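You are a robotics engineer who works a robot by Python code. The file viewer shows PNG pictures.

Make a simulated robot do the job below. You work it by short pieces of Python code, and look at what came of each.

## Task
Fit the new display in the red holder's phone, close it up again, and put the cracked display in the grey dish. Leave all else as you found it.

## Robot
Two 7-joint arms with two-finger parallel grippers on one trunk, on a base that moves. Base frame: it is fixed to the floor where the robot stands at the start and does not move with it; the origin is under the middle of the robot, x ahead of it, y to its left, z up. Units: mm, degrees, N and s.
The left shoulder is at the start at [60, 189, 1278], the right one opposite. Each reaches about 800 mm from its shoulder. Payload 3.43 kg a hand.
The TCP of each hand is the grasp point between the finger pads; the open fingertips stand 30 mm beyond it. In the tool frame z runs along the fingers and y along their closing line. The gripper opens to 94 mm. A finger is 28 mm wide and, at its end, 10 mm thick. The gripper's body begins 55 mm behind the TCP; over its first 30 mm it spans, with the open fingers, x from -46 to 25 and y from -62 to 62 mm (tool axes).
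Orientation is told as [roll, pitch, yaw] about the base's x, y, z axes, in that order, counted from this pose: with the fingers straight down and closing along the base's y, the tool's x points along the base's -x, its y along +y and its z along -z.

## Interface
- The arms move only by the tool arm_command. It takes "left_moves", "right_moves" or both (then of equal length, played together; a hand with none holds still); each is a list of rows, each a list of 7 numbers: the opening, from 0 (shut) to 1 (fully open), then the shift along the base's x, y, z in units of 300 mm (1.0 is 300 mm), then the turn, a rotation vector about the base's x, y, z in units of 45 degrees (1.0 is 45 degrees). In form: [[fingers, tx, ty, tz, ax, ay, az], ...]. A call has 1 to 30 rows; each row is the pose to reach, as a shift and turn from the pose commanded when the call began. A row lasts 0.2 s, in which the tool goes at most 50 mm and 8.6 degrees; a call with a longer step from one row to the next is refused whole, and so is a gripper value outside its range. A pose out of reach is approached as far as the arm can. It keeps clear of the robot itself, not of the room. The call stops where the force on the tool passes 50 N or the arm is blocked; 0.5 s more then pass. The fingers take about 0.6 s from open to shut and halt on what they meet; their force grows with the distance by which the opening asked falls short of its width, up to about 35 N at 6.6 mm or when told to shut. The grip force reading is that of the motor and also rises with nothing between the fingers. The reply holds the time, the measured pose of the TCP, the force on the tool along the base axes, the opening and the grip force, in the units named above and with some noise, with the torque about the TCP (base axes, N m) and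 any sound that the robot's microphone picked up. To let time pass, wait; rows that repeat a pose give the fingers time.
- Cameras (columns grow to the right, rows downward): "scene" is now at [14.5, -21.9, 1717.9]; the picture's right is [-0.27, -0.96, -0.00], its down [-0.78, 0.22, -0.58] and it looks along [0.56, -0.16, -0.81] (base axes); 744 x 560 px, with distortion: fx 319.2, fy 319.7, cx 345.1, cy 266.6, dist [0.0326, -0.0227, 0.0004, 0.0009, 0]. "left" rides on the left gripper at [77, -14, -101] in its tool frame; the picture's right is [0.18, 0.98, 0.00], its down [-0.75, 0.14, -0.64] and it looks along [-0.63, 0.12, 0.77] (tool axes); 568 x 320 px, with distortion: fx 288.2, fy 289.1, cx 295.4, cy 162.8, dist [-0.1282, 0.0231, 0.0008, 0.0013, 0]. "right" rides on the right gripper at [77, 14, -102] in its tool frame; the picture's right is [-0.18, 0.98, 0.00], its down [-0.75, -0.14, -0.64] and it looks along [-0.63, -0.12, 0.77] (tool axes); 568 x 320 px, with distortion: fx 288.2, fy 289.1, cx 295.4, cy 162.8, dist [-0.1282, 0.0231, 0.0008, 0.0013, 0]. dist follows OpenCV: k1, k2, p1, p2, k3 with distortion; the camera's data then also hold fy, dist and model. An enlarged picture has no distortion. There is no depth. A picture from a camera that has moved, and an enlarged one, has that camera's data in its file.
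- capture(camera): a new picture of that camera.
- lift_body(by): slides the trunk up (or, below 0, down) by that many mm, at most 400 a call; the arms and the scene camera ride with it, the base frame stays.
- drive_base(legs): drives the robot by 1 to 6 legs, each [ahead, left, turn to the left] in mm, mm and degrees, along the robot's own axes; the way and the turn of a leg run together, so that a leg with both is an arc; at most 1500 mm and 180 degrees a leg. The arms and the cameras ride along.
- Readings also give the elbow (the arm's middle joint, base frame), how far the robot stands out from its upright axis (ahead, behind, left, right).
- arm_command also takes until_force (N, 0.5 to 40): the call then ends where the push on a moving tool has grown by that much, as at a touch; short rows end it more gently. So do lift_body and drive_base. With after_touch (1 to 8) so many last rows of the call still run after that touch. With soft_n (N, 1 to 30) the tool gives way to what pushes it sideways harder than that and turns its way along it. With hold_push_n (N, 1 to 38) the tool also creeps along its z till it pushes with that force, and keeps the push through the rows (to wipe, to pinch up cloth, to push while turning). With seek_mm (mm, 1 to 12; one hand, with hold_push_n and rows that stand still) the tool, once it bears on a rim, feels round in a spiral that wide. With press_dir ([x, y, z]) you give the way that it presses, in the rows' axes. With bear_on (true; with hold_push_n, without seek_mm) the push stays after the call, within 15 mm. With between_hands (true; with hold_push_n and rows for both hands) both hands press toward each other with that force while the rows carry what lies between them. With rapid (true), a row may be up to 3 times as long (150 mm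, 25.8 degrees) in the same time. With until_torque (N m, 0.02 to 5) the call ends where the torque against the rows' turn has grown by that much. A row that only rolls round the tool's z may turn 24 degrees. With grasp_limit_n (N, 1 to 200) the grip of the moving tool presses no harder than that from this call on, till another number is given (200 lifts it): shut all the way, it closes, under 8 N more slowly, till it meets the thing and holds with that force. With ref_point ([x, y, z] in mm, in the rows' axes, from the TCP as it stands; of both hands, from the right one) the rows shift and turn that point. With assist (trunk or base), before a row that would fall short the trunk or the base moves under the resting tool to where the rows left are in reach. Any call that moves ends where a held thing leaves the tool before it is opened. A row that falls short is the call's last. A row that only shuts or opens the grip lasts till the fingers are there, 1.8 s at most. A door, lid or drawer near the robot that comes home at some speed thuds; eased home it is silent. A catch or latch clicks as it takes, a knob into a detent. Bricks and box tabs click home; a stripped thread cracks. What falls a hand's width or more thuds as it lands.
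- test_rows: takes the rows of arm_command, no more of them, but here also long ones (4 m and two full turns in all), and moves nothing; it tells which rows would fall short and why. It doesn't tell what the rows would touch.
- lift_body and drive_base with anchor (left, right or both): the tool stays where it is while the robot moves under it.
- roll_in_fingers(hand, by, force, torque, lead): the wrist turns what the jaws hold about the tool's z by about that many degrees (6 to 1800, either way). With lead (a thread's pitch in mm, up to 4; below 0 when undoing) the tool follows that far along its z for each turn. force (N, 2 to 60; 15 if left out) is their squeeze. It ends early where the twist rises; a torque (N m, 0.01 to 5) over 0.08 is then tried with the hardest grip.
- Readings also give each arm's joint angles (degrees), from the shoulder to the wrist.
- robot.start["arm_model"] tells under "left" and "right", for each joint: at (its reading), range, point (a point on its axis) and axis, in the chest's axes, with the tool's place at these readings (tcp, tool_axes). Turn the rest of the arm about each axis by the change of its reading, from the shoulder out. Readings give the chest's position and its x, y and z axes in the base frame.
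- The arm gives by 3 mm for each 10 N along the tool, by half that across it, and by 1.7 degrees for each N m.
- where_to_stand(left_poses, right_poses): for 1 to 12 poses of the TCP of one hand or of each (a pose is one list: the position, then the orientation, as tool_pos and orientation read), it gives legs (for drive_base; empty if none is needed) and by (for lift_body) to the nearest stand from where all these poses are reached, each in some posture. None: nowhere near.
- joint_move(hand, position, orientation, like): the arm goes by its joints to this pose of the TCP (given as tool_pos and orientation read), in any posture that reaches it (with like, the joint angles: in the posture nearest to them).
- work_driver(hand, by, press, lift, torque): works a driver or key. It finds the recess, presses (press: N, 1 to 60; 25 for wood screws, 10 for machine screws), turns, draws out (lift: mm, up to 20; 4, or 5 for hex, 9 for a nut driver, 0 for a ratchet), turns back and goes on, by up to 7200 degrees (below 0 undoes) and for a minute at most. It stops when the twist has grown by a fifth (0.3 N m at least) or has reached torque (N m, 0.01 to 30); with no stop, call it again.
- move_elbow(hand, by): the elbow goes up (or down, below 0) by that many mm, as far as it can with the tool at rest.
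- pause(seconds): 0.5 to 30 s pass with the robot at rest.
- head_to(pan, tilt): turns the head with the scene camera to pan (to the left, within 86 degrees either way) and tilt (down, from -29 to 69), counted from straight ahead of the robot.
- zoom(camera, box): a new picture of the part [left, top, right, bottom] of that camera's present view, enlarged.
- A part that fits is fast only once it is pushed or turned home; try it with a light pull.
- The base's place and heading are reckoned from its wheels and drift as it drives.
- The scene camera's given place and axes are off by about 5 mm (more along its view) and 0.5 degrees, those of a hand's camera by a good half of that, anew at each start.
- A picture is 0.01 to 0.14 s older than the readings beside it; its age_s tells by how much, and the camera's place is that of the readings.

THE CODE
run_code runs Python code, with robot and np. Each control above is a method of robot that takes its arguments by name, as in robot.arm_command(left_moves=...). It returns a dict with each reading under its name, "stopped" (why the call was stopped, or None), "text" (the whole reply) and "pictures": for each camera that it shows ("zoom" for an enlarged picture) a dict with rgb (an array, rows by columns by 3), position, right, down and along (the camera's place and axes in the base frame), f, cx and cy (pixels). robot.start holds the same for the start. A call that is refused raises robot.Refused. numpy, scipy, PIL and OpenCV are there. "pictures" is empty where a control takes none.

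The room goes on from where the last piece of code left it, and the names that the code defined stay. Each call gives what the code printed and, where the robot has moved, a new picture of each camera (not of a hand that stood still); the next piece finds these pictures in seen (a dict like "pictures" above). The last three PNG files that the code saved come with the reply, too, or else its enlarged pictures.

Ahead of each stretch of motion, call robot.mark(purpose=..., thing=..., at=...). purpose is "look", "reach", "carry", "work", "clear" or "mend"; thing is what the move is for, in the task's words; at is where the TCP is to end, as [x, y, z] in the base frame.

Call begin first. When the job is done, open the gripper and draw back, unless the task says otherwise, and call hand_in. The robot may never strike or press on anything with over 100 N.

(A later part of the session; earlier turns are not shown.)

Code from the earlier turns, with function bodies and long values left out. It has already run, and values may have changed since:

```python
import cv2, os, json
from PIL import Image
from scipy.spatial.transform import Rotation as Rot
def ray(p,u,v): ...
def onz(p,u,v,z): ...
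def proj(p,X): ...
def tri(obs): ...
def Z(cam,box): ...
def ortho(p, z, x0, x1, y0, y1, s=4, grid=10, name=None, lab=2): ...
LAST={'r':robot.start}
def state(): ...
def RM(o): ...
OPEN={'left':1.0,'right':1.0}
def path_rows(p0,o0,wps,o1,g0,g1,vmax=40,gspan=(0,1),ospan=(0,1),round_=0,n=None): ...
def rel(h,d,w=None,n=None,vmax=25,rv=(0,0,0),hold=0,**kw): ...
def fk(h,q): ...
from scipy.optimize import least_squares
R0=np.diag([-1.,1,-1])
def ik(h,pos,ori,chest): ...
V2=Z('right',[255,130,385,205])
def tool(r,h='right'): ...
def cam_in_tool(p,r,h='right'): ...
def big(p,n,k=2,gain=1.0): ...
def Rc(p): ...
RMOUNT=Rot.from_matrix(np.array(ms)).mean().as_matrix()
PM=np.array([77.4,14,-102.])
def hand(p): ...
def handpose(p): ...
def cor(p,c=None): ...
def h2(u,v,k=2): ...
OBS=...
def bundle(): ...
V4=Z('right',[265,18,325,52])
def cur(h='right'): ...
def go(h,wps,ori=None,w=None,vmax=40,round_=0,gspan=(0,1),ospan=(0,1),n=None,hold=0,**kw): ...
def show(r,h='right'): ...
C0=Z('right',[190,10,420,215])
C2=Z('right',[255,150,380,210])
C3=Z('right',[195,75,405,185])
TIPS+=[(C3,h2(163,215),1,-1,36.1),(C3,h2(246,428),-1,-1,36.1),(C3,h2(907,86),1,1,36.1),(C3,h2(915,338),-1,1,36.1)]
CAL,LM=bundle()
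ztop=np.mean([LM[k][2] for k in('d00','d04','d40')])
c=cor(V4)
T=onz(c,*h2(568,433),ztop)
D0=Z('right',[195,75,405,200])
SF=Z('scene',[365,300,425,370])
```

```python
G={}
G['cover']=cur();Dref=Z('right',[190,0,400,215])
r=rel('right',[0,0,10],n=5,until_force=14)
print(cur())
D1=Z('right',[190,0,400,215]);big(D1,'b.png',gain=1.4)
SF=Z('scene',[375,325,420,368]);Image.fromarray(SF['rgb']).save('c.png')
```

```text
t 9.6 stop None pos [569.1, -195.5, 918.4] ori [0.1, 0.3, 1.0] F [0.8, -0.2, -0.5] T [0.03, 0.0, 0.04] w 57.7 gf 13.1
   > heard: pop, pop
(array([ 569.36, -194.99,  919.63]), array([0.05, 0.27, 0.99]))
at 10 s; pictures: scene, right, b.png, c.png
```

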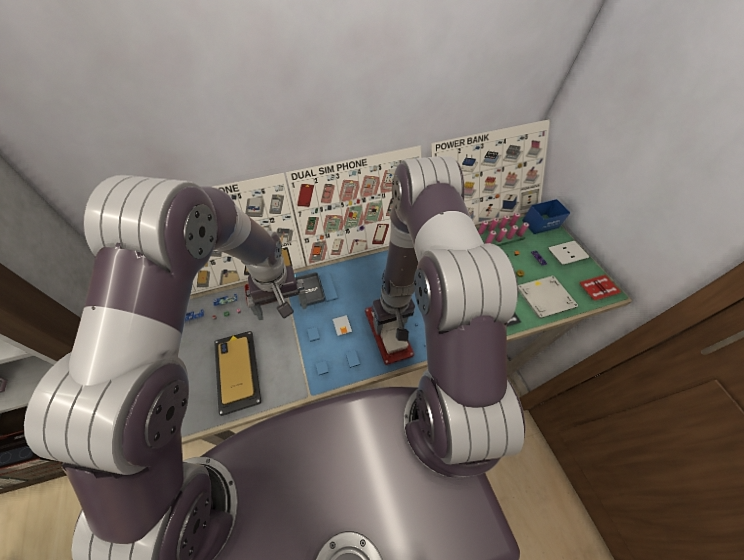

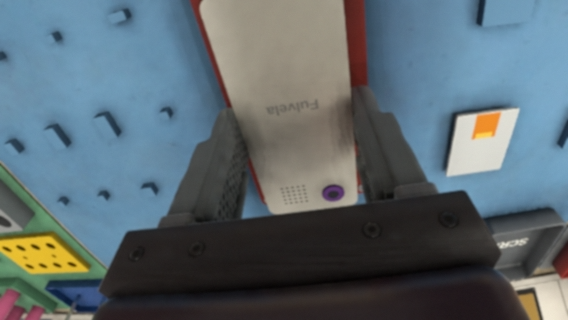

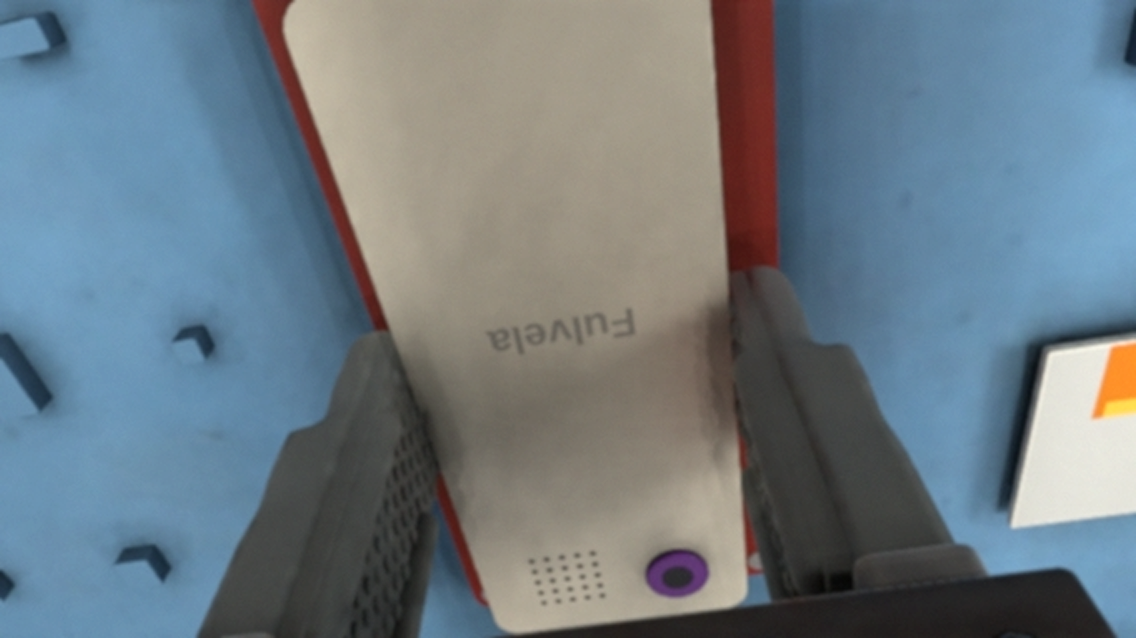

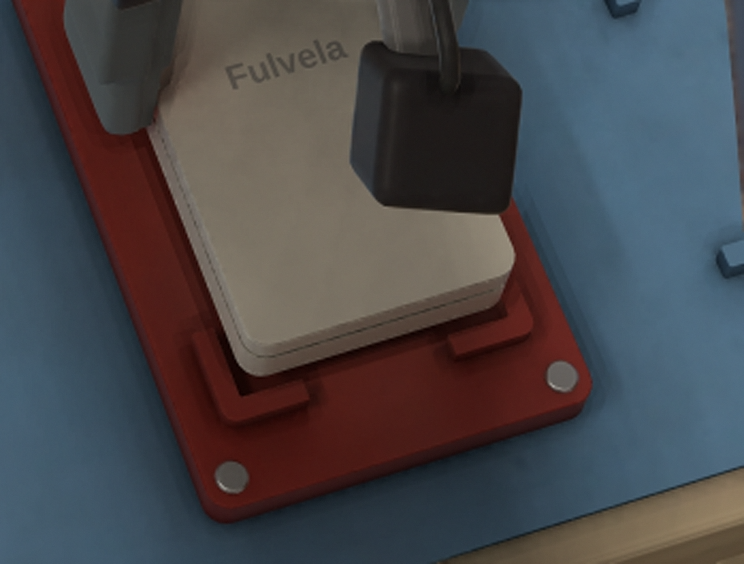

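```python
SF=Z('scene',[374,326,400,346]);Image.fromarray(SF['rgb']).save('a.png')
SG=Z('scene',[382,340,412,362]);Image.fromarray(SG['rgb']).save('b.png')
D2=Z('right',[200,90,280,160]);big(D2,'c.png',gain=1.6)
print(Dref['position'],D1['position'])
print(np.abs(Dref['rgb'].astype(float)-D1['rgb'])[140:310,230:350].mean())
```

```text
[ 492.7 -181.2 1012.8] [ 492.2 -182.4 1022. ]
10.275490196078431
at 10 s; pictures: a.png, b.png, c.png
```

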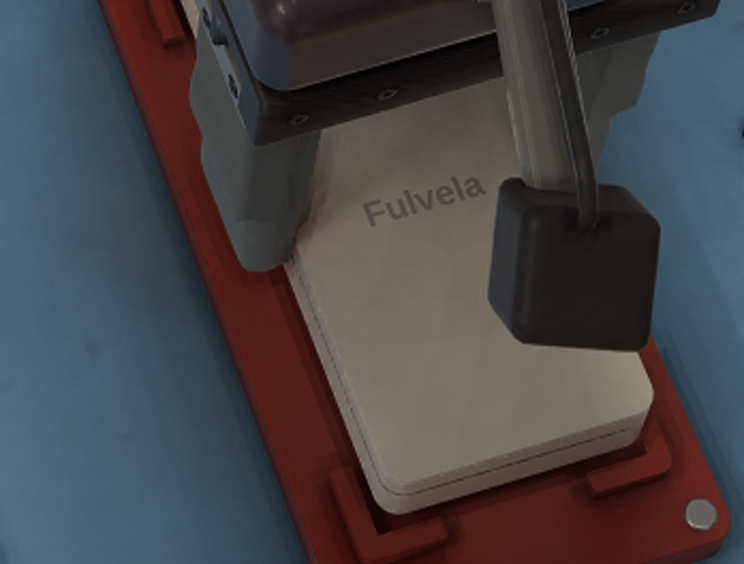

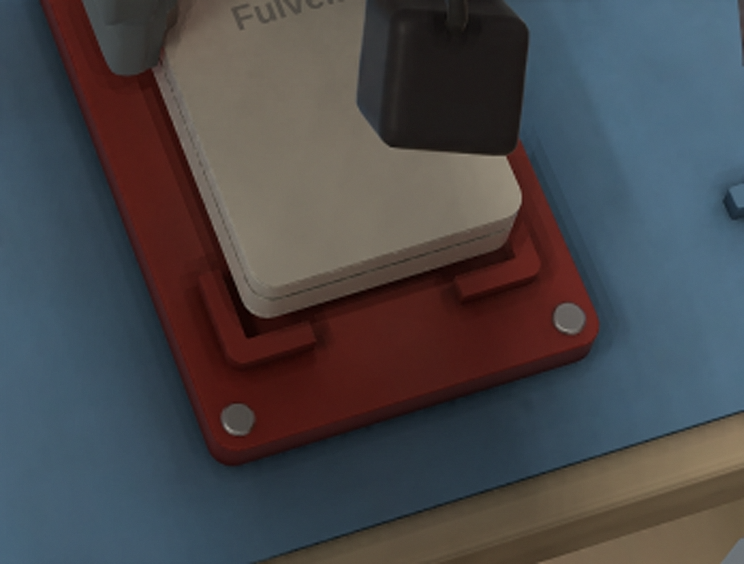

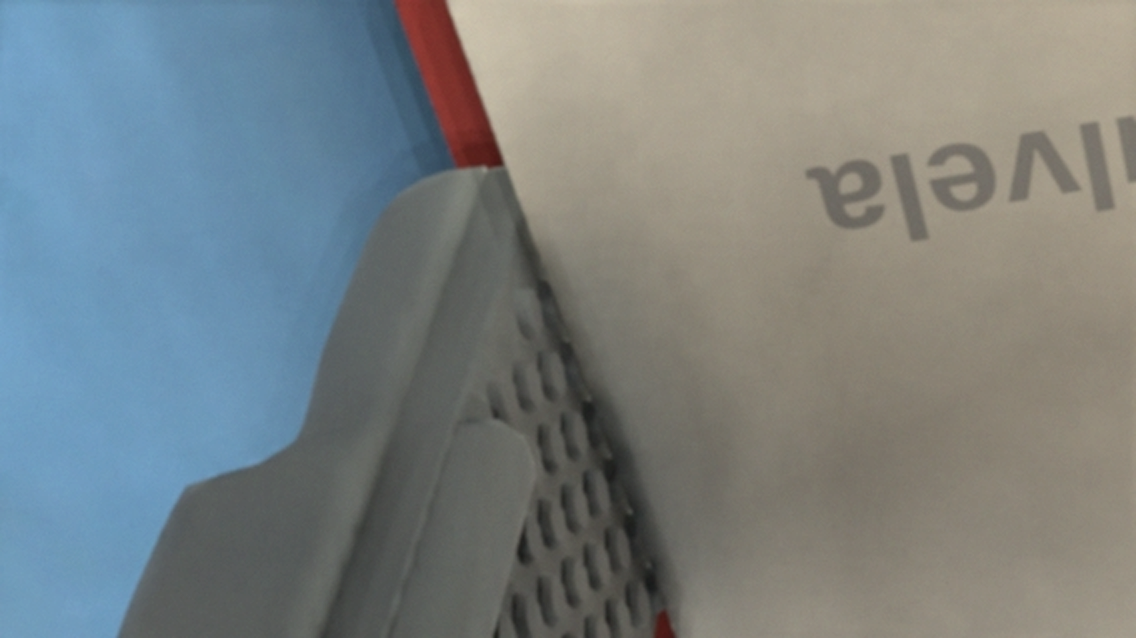

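```python
from scipy import ndimage as ndi
def dots(p,z):
    # speaker holes -> centre and yaw on plane z
    c=cor(p);g=cv2.cvtColor(p['rgb'],cv2.COLOR_RGB2GRAY).astype(float)
    g=ndi.gaussian_filter(g,1);bg=ndi.median_filter(g,25);m=(bg-g)>0.25*bg
    lab,n=ndi.label(m);out=[]
    for i in range(1,n+1):
        a=(lab==i).sum()
        if 12<a<400:
            v,u=ndi.center_of_mass((bg-g)*(lab==i));out.append(onz(c,u,v,z))
    out=np.array(out);med=np.median(out,0);out=out[np.abs(out-med).max(1)<9.5]
    return out
def dotfit(p,z):
    o=dots(p,z);c=o.mean(0);d=o[:,:2]-c[:2];ij=np.round(d/3.42)
    A=np.linalg.lstsq(np.c_[ij,np.ones(len(ij))],o[:,:2],rcond=None)[0]
    return len(o),A[2],np.linalg.norm(A[0]),np.linalg.norm(A[1]),np.degrees(np.arctan2(A[0,1],A[0,0])),np.degrees(np.arctan2(-A[1,0],A[1,1]))
print(dotfit(V2,ztop));print(dotfit(C2,ztop))
D3=Z('right',[265,165,355,215]);print(dotfit(D3,ztop+9.15))
ortho(cor(Dref),ztop,500,650,-235,-155,s=6,grid=5,name='a.png');
ortho(cor(D1),ztop+9.15,500,650,-235,-155,s=6,grid=5,name='b.png');
```

```text
(20, array([ 620.76, -201.69]), np.float64(3.5801904381831946), np.float64(3.4229266339976334), np.float64(-15.728948135889846), np.float64(0.7928319365652122))
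(20, array([ 620.73, -201.73]), np.float64(3.604040399256441), np.float64(3.4344158575894244), np.float64(-15.808401533582483), np.float64(0.701105028831056))
(25, array([ 620.78, -204.69]), np.float64(3.4663313363756627), np.float64(3.411252945850168), np.float64(0.9472867632537033), np.float64(0.8247592686408325))
at 10 s; pictures: a.png, b.png
```

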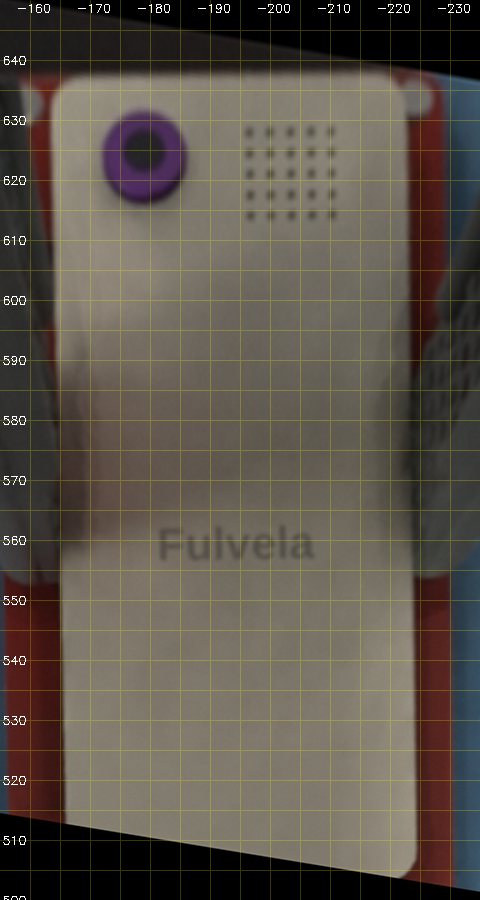

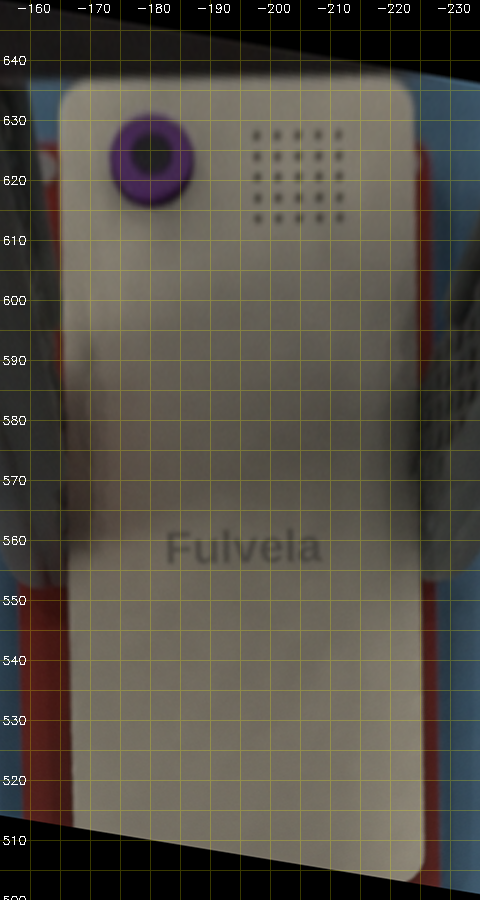

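```python
def rows_abs(h,lst,w=None,**kw):
    g1=OPEN[h] if w is None else min(1,w/94)
    rows=[[float(g1)]+[float(x)/300 for x in d[:3]]+([float(x)/45 for x in d[3:6]] if len(d)>3 else [0.,0.,0.]) for d in lst]
    r=robot.arm_command(**{h+'_moves':rows},**kw);LAST['r']=r;OPEN[h]=g1;show(r,h)
    if h=='right': print('  cam-pose',*cur())
    return r
robot.mark(purpose='mend',thing="phone, back into the red holder",at=[569.9,-193.8,910])
r=rows_abs('right',[[0.2,1.1,-1.5],[0.2,1.1,-3.5],[0.2,1.1,-5.5],[0.2,1.1,-7.5],[0.2,1.1,-9],[0.2,1.1,-10.5],[0.2,1.1,-12],[0.2,1.1,-13.5]],until_force=10)
SG=Z('scene',[382,340,412,362]);Image.fromarray(SG['rgb']).save('b.png')
D3=Z('right',[265,165,355,215]);print(dotfit(D3,ztop))
```

```text
t 11.7 stop stopped in row 8 (right hand): the force on the tool changed by as much as was asked; the commanded pose now lies on the row's line, as far along as the tool got pos [569.9, -195.8, 909.3] ori [-0.1, 0.5, 0.9] F [-0.8, -2.9, -0.9] T [-0.1, -0.01, -0.08] w 57.7 gf 13.1
   > heard: snap
   > stopped in row 8 (right hand): the force on the tool changed by as much as was asked; the commanded pose now lies on the row's line, as far along as the tool got
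  cam-pose [ 568.91 -193.31  910.4 ] [0.12 0.35 1.02]
(25, array([ 620.07, -202.9 ]), np.float64(3.4578567867068344), np.float64(3.405125176091969), np.float64(1.0076695620525782), np.float64(0.7917092410982303))
at 12 s; pictures: scene, right, b.png
```

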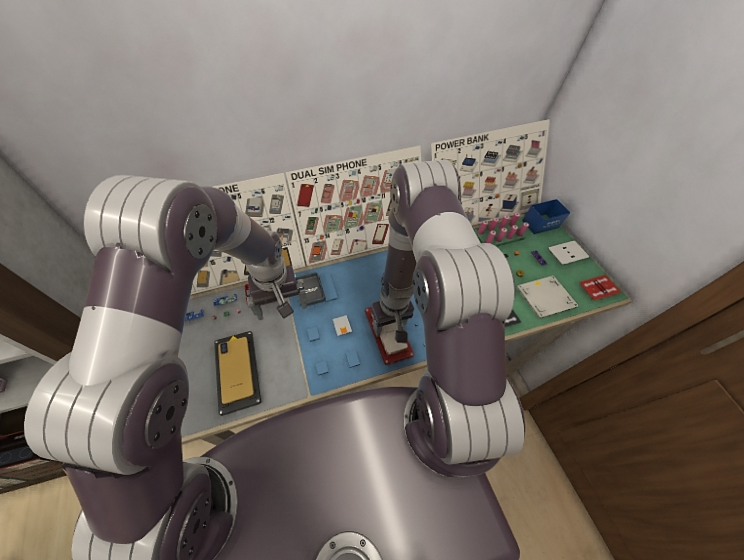

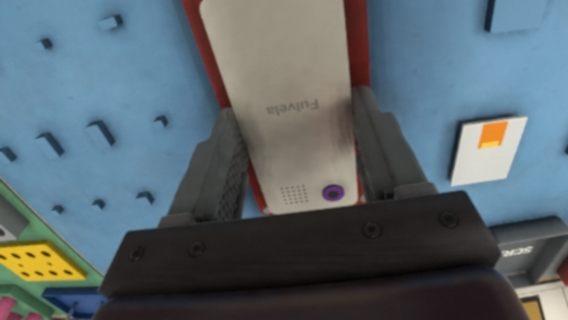

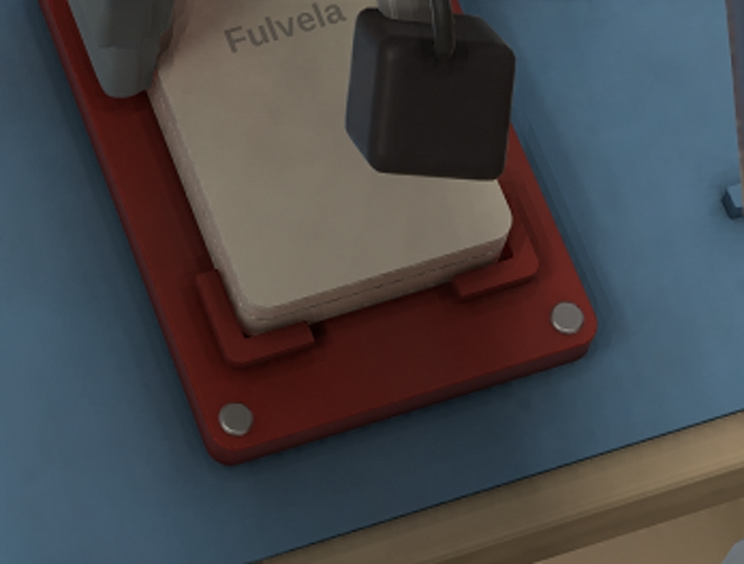

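```python
robot.mark(purpose='mend',thing="phone's back cover",at=[569.9,-194.3,912.3])
r=rows_abs('right',[[0,0,0]],w=63)
r=rows_abs('right',[[0.3,-0.8,1.9]],w=63)
r=rows_abs('right',[[0,0,0]],w=0,grasp_limit_n=12)
G['cover']=cur();Dref=Z('right',[190,0,400,215]);Dref3=Z('right',[265,160,355,212]);print(dotfit(Dref3,ztop))
SF=Z('scene',[374,326,400,346]);Image.fromarray(SF['rgb']).save('a.png')
```

```text
t 12.9 stop None pos [570.0, -194.2, 910.3] ori [0.0, 0.0, 0.9] F [0.5, -0.6, -0.2] T [0.01, 0.01, -0.01] w 62.8 gf 0.1
  cam-pose [ 569.16 -193.73  910.77] [-0.11 -0.03  0.86]
t 13.5 stop None pos [570.2, -194.0, 913.4] ori [0.0, 0.0, 1.0] F [-0.4, 0.3, 0.3] T [-0.01, -0.01, 0.0] w 62.8 gf 0.0
  cam-pose [ 569.55 -193.64  911.5 ] [-0.03 -0.07  0.96]
t 14.3 stop None pos [570.4, -194.1, 913.6] ori [0.0, 0.2, 0.8] F [0.7, 0.4, 0.3] T [0.0, 0.04, -0.03] w 57.9 gf 9.5
   > heard: pop
  cam-pose [ 570.29 -195.13  911.46] [0.09 0.16 0.75]
(20, array([ 620.77, -204.63]), np.float64(3.264762661111689), np.float64(3.5122486971644844), np.float64(0.8332872177272775), np.float64(-15.616175625583384))
at 14 s; pictures: scene, a.png
```

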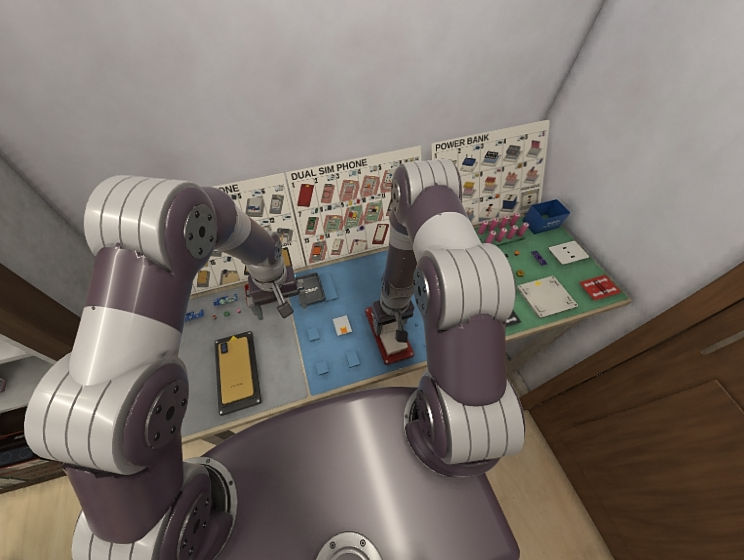

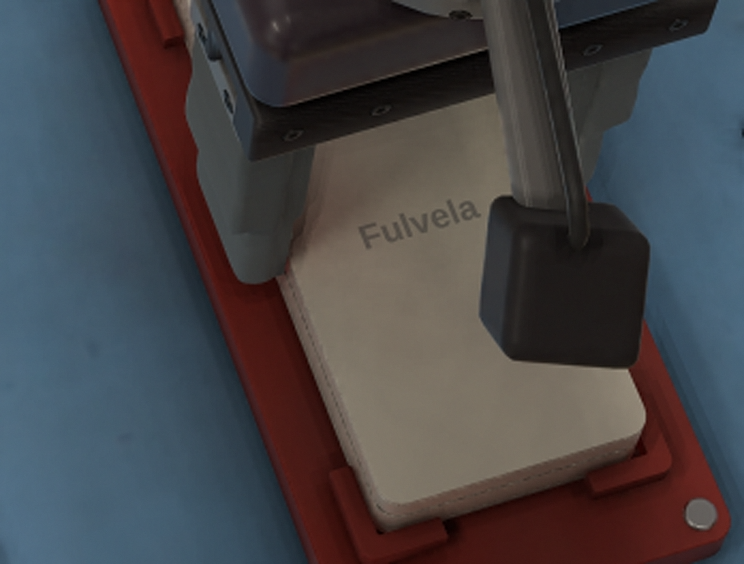

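```python
def handcam(p):
    # camera in the hand frame, axes turned to be like the base's (x ahead, y left, z up), origin at TCP
    q=dict(p);q['position']=R0@(PM+CAL[:3]);M=R0@Rot.from_rotvec(CAL[3:],degrees=True).as_matrix()@RMOUNT
    q['right'],q['down'],q['along']=M.T;return q
def gray(p): return cv2.cvtColor(p['rgb'],cv2.COLOR_RGB2GRAY).astype(np.float32)
def hp(g,s1=1.0,s2=6): 
    a=ndi.gaussian_filter(g,s1);b=ndi.gaussian_filter(g,s2);return (a-b)/(b+10)
def sample(img,c,P):
    uv=proj(c,P);return ndi.map_coordinates(img,[uv[:,1],uv[:,0]],order=1,mode='nearest')
def gridpts(boxes,z,step=0.4):
    L=[]
    for x0,x1,y0,y1 in boxes:
        X,Y=np.meshgrid(np.arange(x0,x1,step),np.arange(y0,y1,step));L.append(np.c_[X.ravel(),Y.ravel(),np.full(X.size,z)])
    return np.vstack(L)
def align(ca,cb,P,x0=(0,0,0,0),free=(0,1,2,3),cen=None,scales=(3,1.5,0.8)):
    # motion (dx,dy,dz,yaw[,roll,pitch]) of the points P (as seen in ca) that makes cb show the same
    cen=P.mean(0) if cen is None else np.array(cen,float);x=np.zeros(6);x[:len(x0)]=x0;free=list(free)
    for s in scales:
        ka=ca['f']/np.linalg.norm(cen-ca['position']);kb=cb['f']/np.linalg.norm(cen+x[:3]-cb['position'])
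        A=hp(gray(ca),s*ka/3,(s+3)*ka/2);B=hp(gray(cb),s*kb/3,(s+3)*kb/2);a=sample(A,ca,P);a=(a-a.mean())/a.std()
        def f(y):
            xx=x.copy();xx[free]=y
            Q=RM([xx[4],xx[5],xx[3]]).apply(P-cen)+cen+xx[:3];b=sample(B,cb,Q);return (b-b.mean())/b.std()-a
        so=least_squares(f,x[free]+1e-3,diff_step=None,x_scale=1.0,method='trf',jac='3-point',max_nfev=40) if False else least_squares(lambda y:f(y-10),x[free]+10,diff_step=3e-3,max_nfev=40)
        x[free]=so.x-10
    return x,1-np.mean(so.fun**2)/2
a=handcam(D1);b=handcam(Dref)
P=gridpts([(-16,-4,-15,15),(40,62,-20,25),(-55,-25,-34,-25),(-55,-25,25,34)],-25.6)
print(align(a,b,P,cen=(0,0,-25.6)))
print(dotfit(Dref3,ztop))
big(Dref,'b.png',gain=1.4)
SG=Z('scene',[382,340,412,362]);Image.fromarray(SG['rgb']).save('c.png')
```

```text
(array([-1.47,  0.02, -2.5 ,  0.09,  0.  ,  0.  ]), np.float32(0.98846054))
(20, array([ 620.77, -204.63]), np.float64(3.264762661111689), np.float64(3.5122486971644844), np.float64(0.8332872177272775), np.float64(-15.616175625583384))
at 14 s; pictures: b.png, c.png
```

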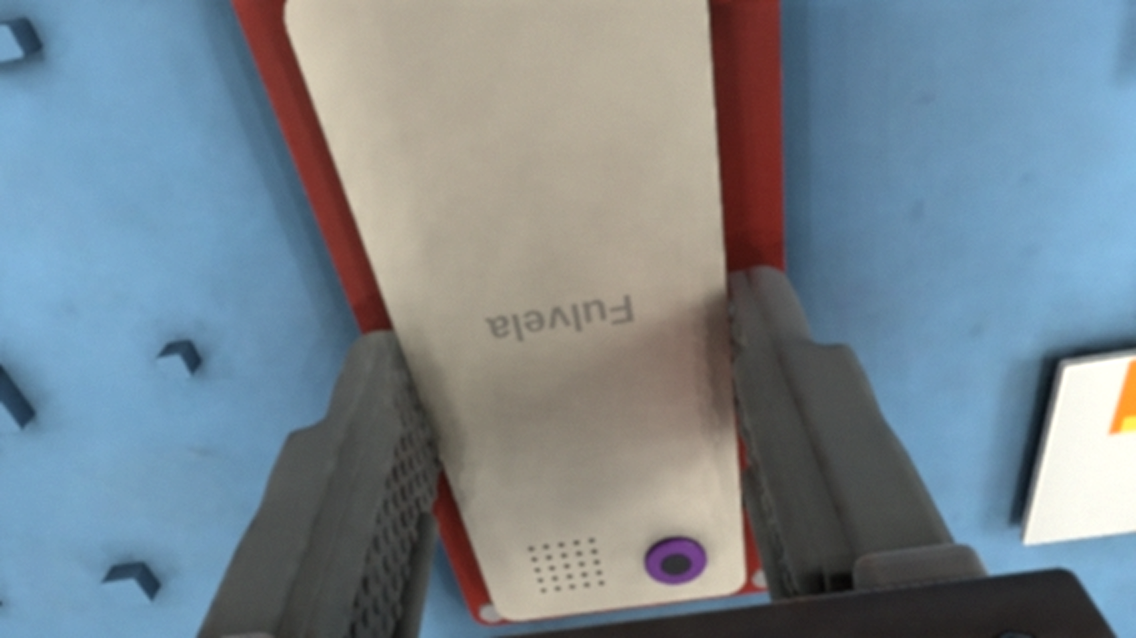

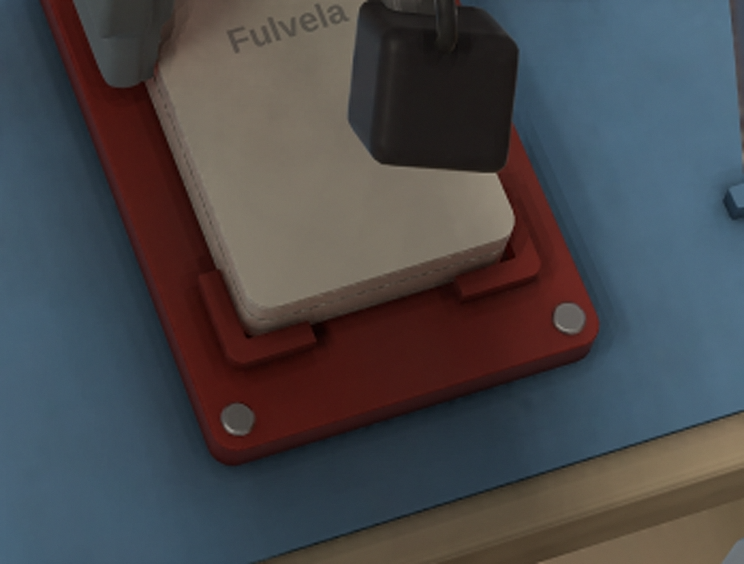

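```python
robot.mark(purpose='work',thing="phone's back cover",at=[570,-194.4,924])
r=rows_abs('right',[[0,0,2*k] for k in range(1,7)],until_force=12)
D1b=Z('right',[190,0,400,215]);big(D1b,'b.png',gain=1.4)
SG=Z('scene',[378,332,412,362]);Image.fromarray(SG['rgb']).save('c.png')
```

```text
t 15.9 stop None pos [570.1, -195.2, 924.9] ori [0.0, 0.1, 0.8] F [0.5, 0.2, 0.5] T [-0.01, -0.02, 0.0] w 57.8 gf 9.6
  cam-pose [ 570.98 -194.04  924.5 ] [-0.    0.    0.79]
at 16 s; pictures: scene, right, b.png, c.png
```

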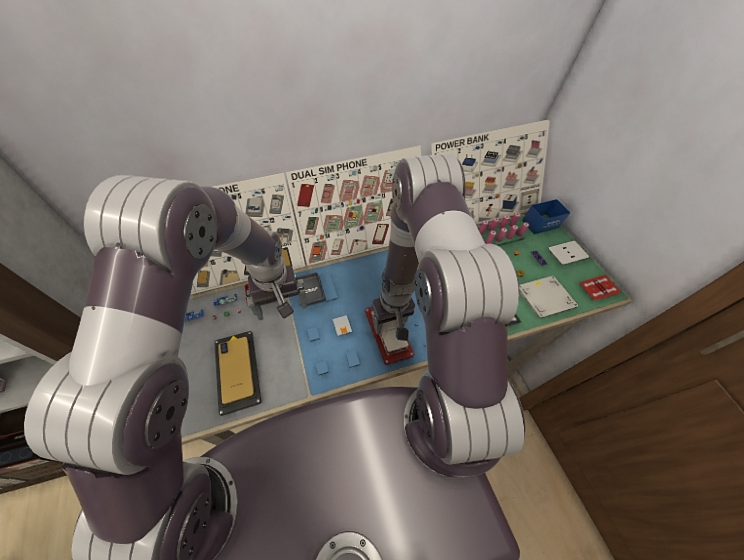

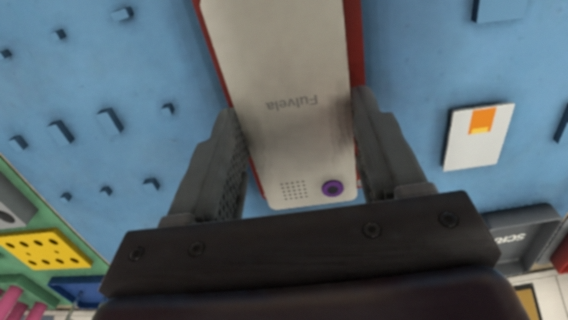

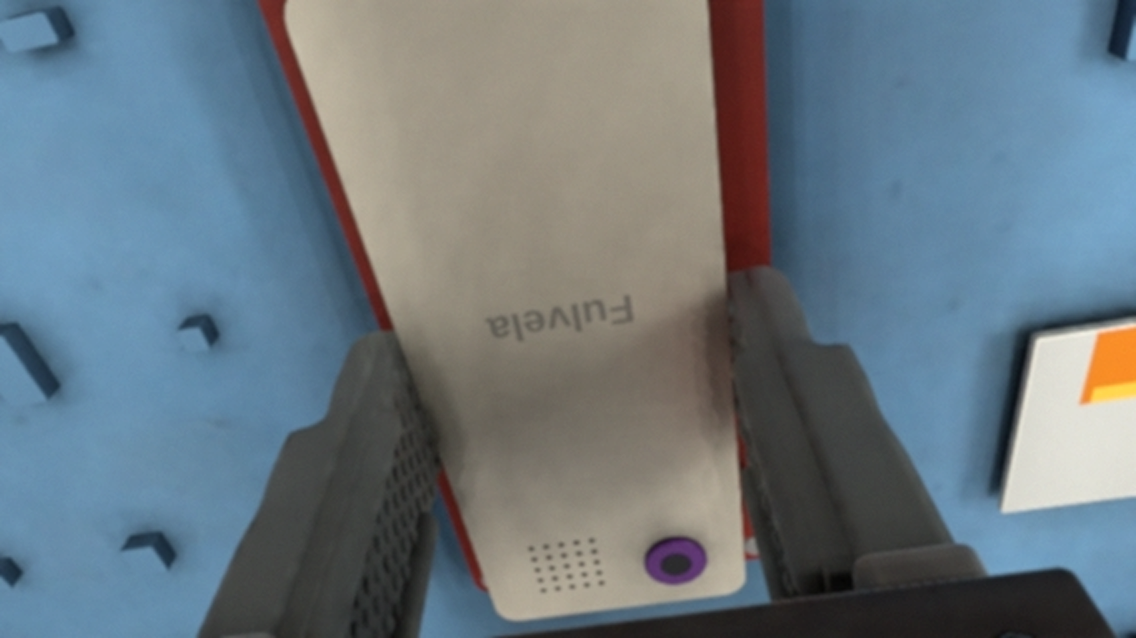

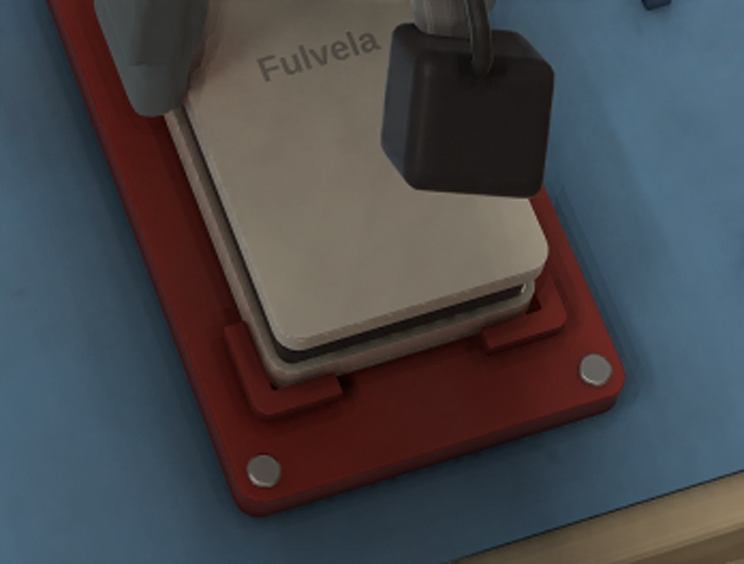

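```python
SG=Z('scene',[384,340,410,358]);big(SG,'a.png',gain=1.6)
SH=Z('scene',[366,302,396,340]);big(SH,'b.png',gain=1.6)
LL=Z('left',[0,0,100,50]);big(LL,'c.png',gain=1.3)
```

```text
at 16 s; pictures: a.png, b.png, c.png
```

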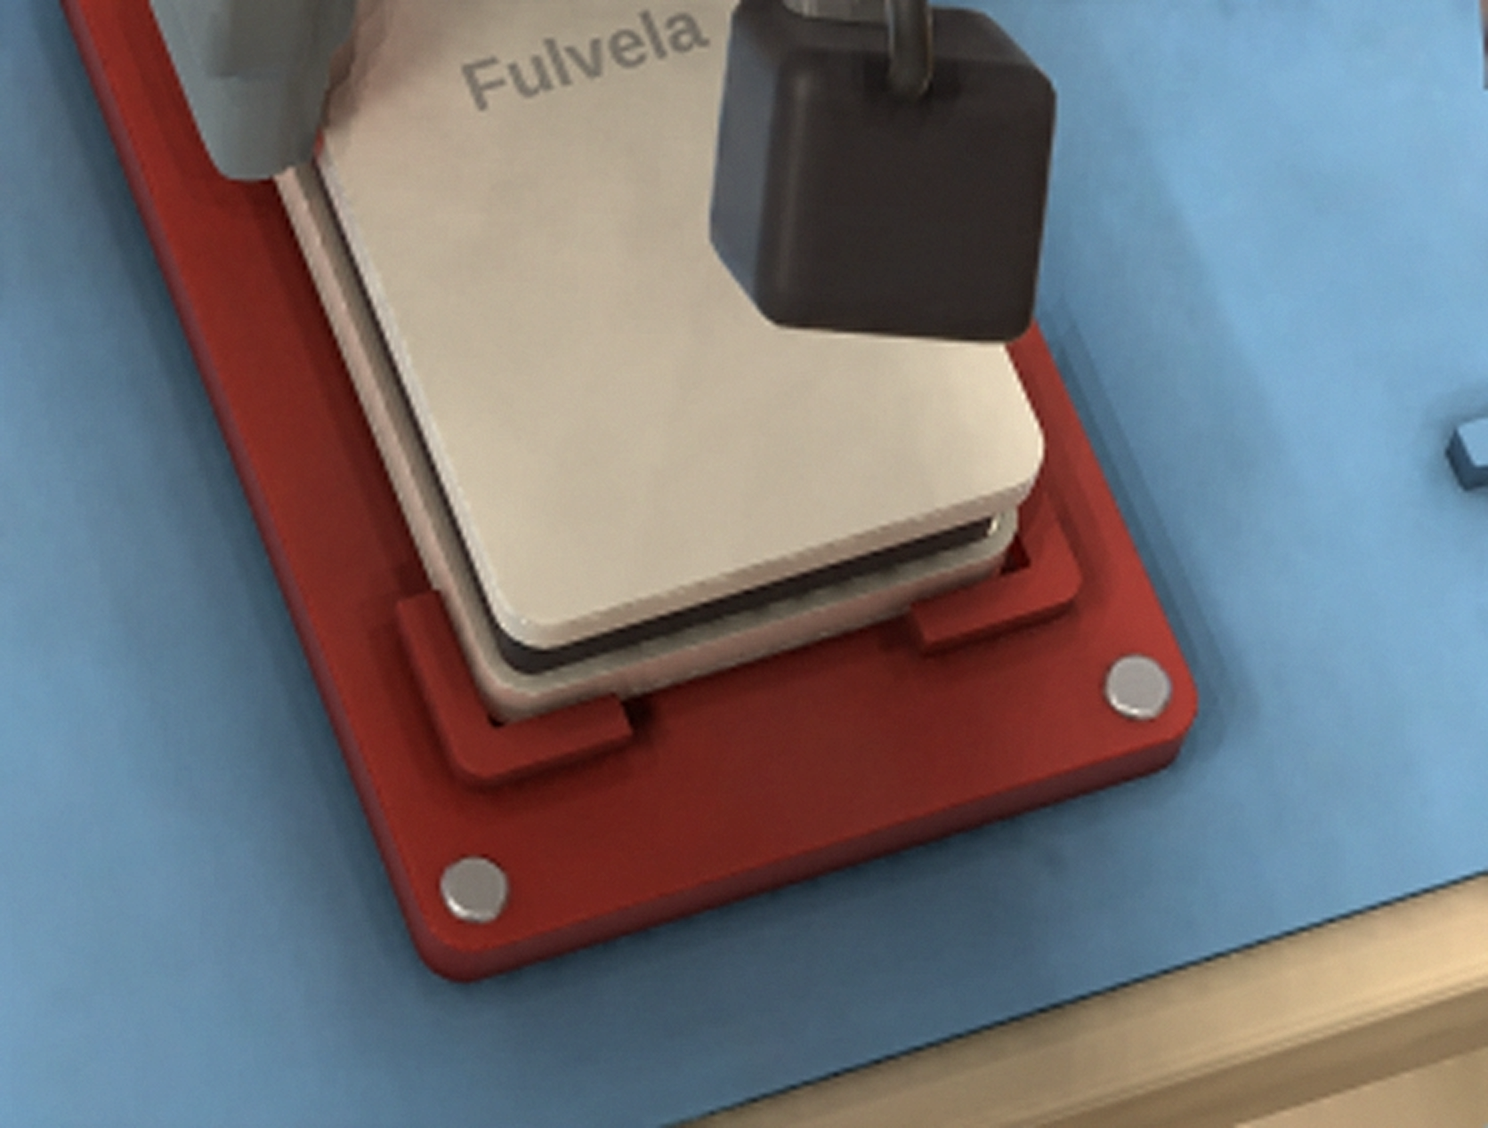

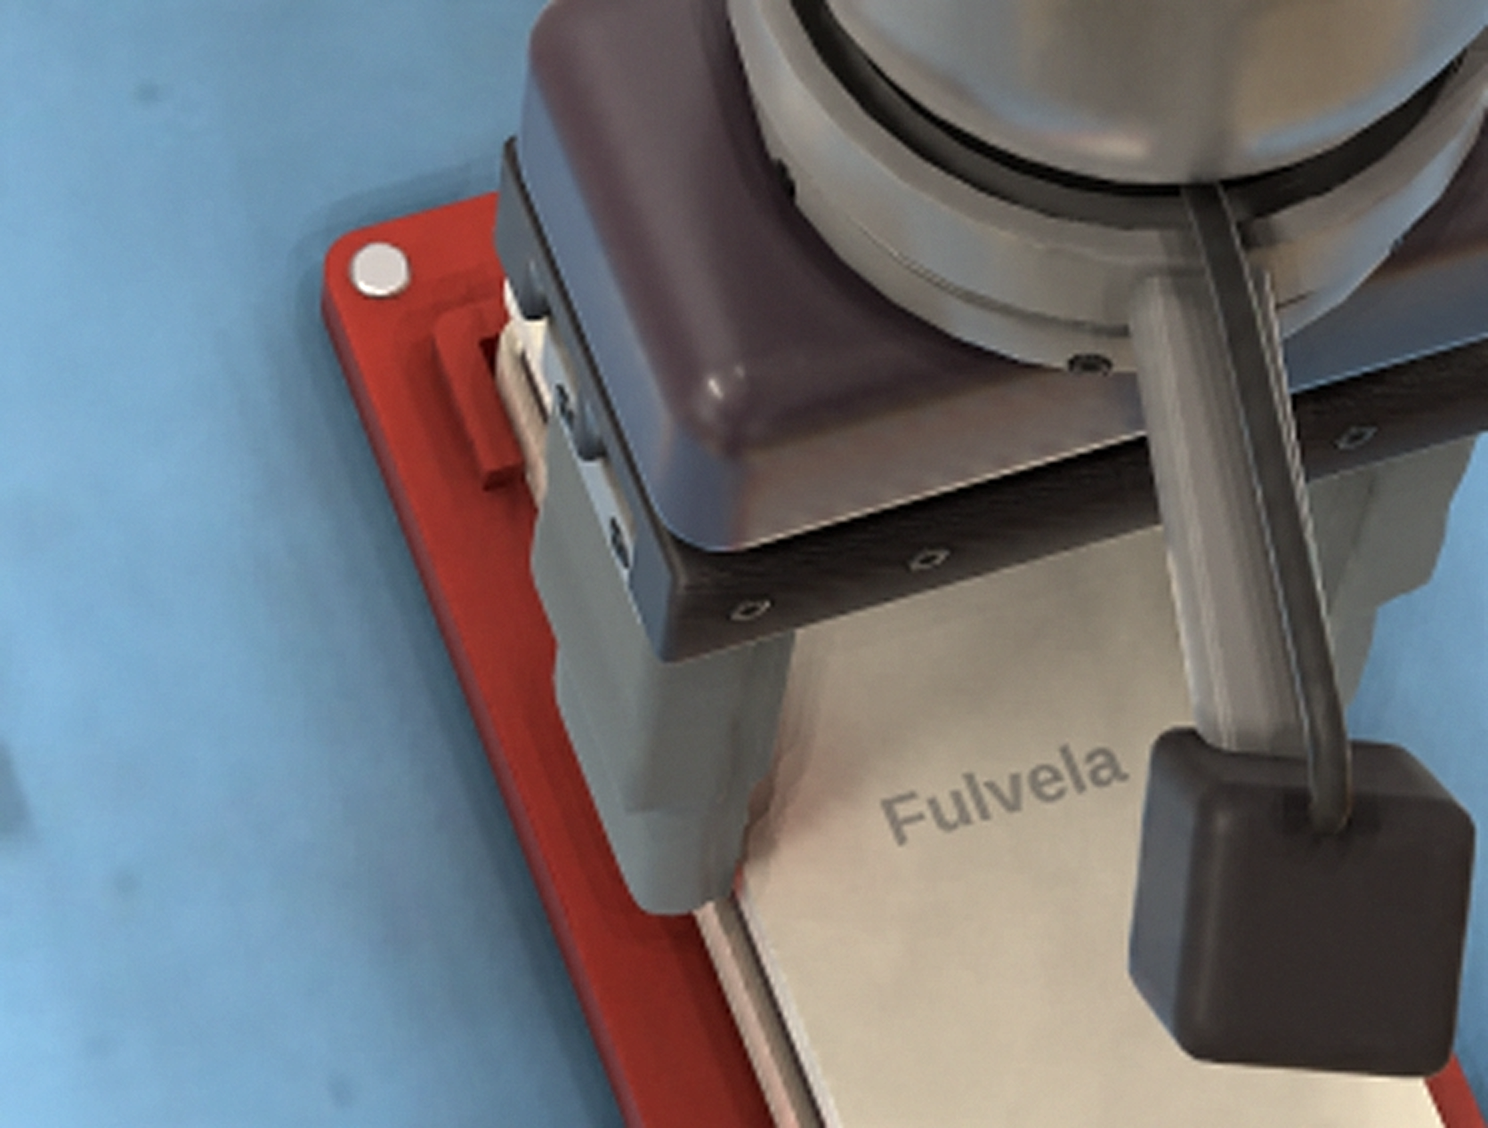

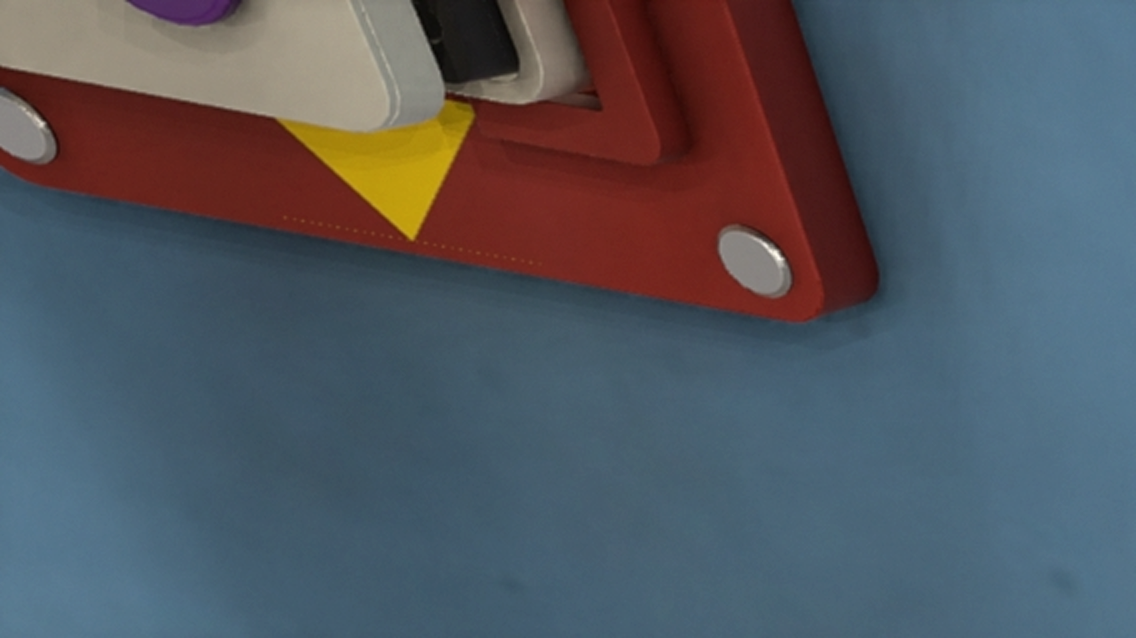

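```python
def cur2():
    t,o=cur();r=state();return (t+np.array(r['right_tool_pos']))/2,(o+np.array(r['right_orientation']))/2
def go(h,wps,ori=None,w=None,vmax=40,round_=0,gspan=(0,1),ospan=(0,1),n=None,hold=0,p0=None,**kw):
    if h=='right': pp,o0=cur2()
    else: r=state();pp=r[h+'_tool_pos'];o0=r[h+'_orientation']
    if p0 is None: p0=pp
    if np.ndim(wps)==1: wps=[wps]
    g1=OPEN[h] if w is None else min(1,w/94)
    rows=path_rows(p0,o0,wps,o0 if ori is None else ori,OPEN[h],g1,vmax,gspan,ospan,round_,n)
    rows+= [rows[-1]]*hold
    r=robot.arm_command(**{h+'_moves':rows},**kw);LAST['r']=r;OPEN[h]=g1;show(r,h)
    if h=='right': print('  cam-pose',*cur())
    return r
robot.mark(purpose='carry',thing="phone's back cover",at=[755,-262,894])
r=go('right',[[572,-195,940],[755,-262,940],[755,-262,903]],ori=[0,0,0.9],round_=[25,30],vmax=40)
E0=Z('right',[150,0,450,215]);big(E0,'a.png')
SI=Z('scene',[360,270,430,370]);Image.fromarray(SI['rgb']).save('b.png')
```

```text
t 19.1 stop None pos [754.3, -261.9, 903.6] ori [0.0, 0.2, 0.8] F [-0.2, 0.2, -0.2] T [0.0, -0.05, 0.0] w 57.8 gf 10.2
  cam-pose [ 754.15 -260.92  901.92] [0.1  0.19 0.81]
at 19 s; pictures: scene, right, a.png, b.png
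```

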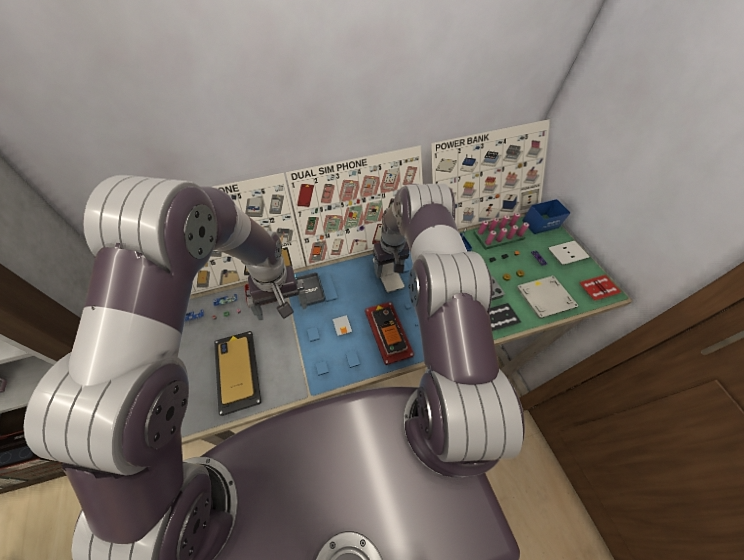

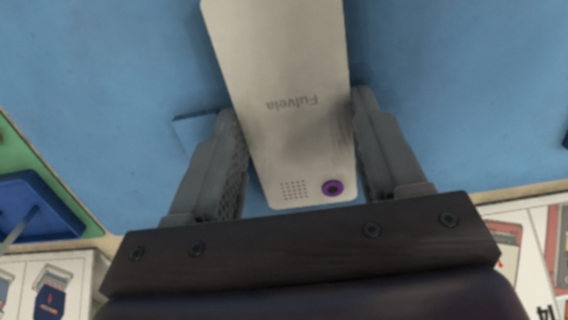

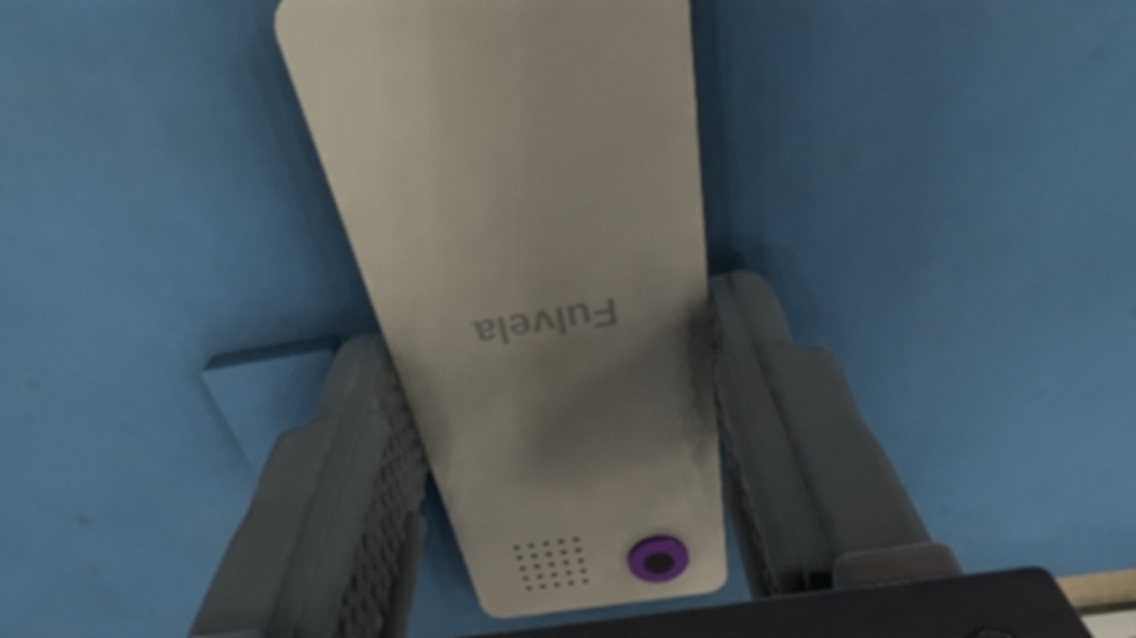

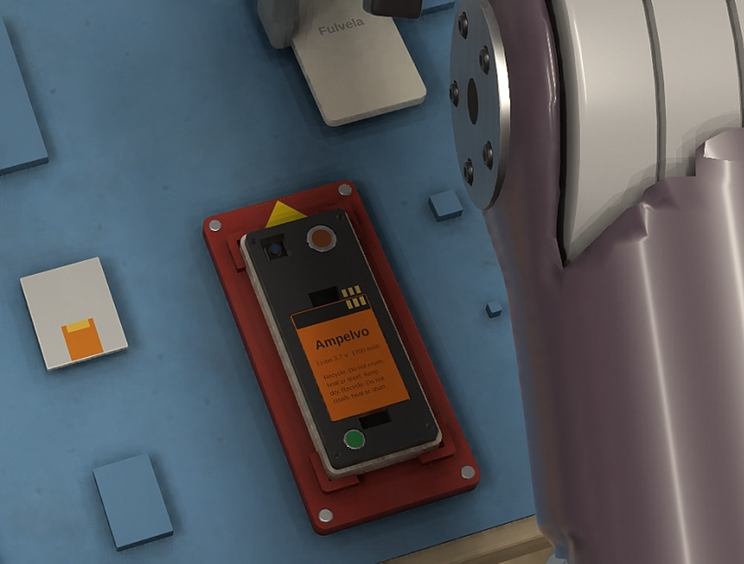

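```python
c=cor(E0);print(onz(c,*h2(203,372),866),onz(c,*h2(335,350),866))
SJ=Z('scene',[364,302,414,366]);big(SJ,'a.png',gain=1.5)
r=rows_abs('right',[[0,0,-2*k] for k in range(1,9)],until_force=3)
```

```text
[ 745.86 -331.14  866.  ] [ 745.51 -303.64  866.  ]
t 21.0 stop stopped in row 7 (right hand): the force on the tool changed by as much as was asked; the commanded pose now lies on the row's line, as far along as the tool got pos [754.0, -261.2, 892.1] ori [0.0, 0.1, 0.8] F [0.2, -0.1, 0.1] T [0.01, -0.02, 0.02] w 57.8 gf 9.8
   > stopped in row 7 (right hand): the force on the tool changed by as much as was asked; the commanded pose now lies on the row's line, as far along as the tool got
  cam-pose [ 754.13 -262.56  891.55] [0.06 0.03 0.76]
at 21 s; pictures: scene, right, a.png
```

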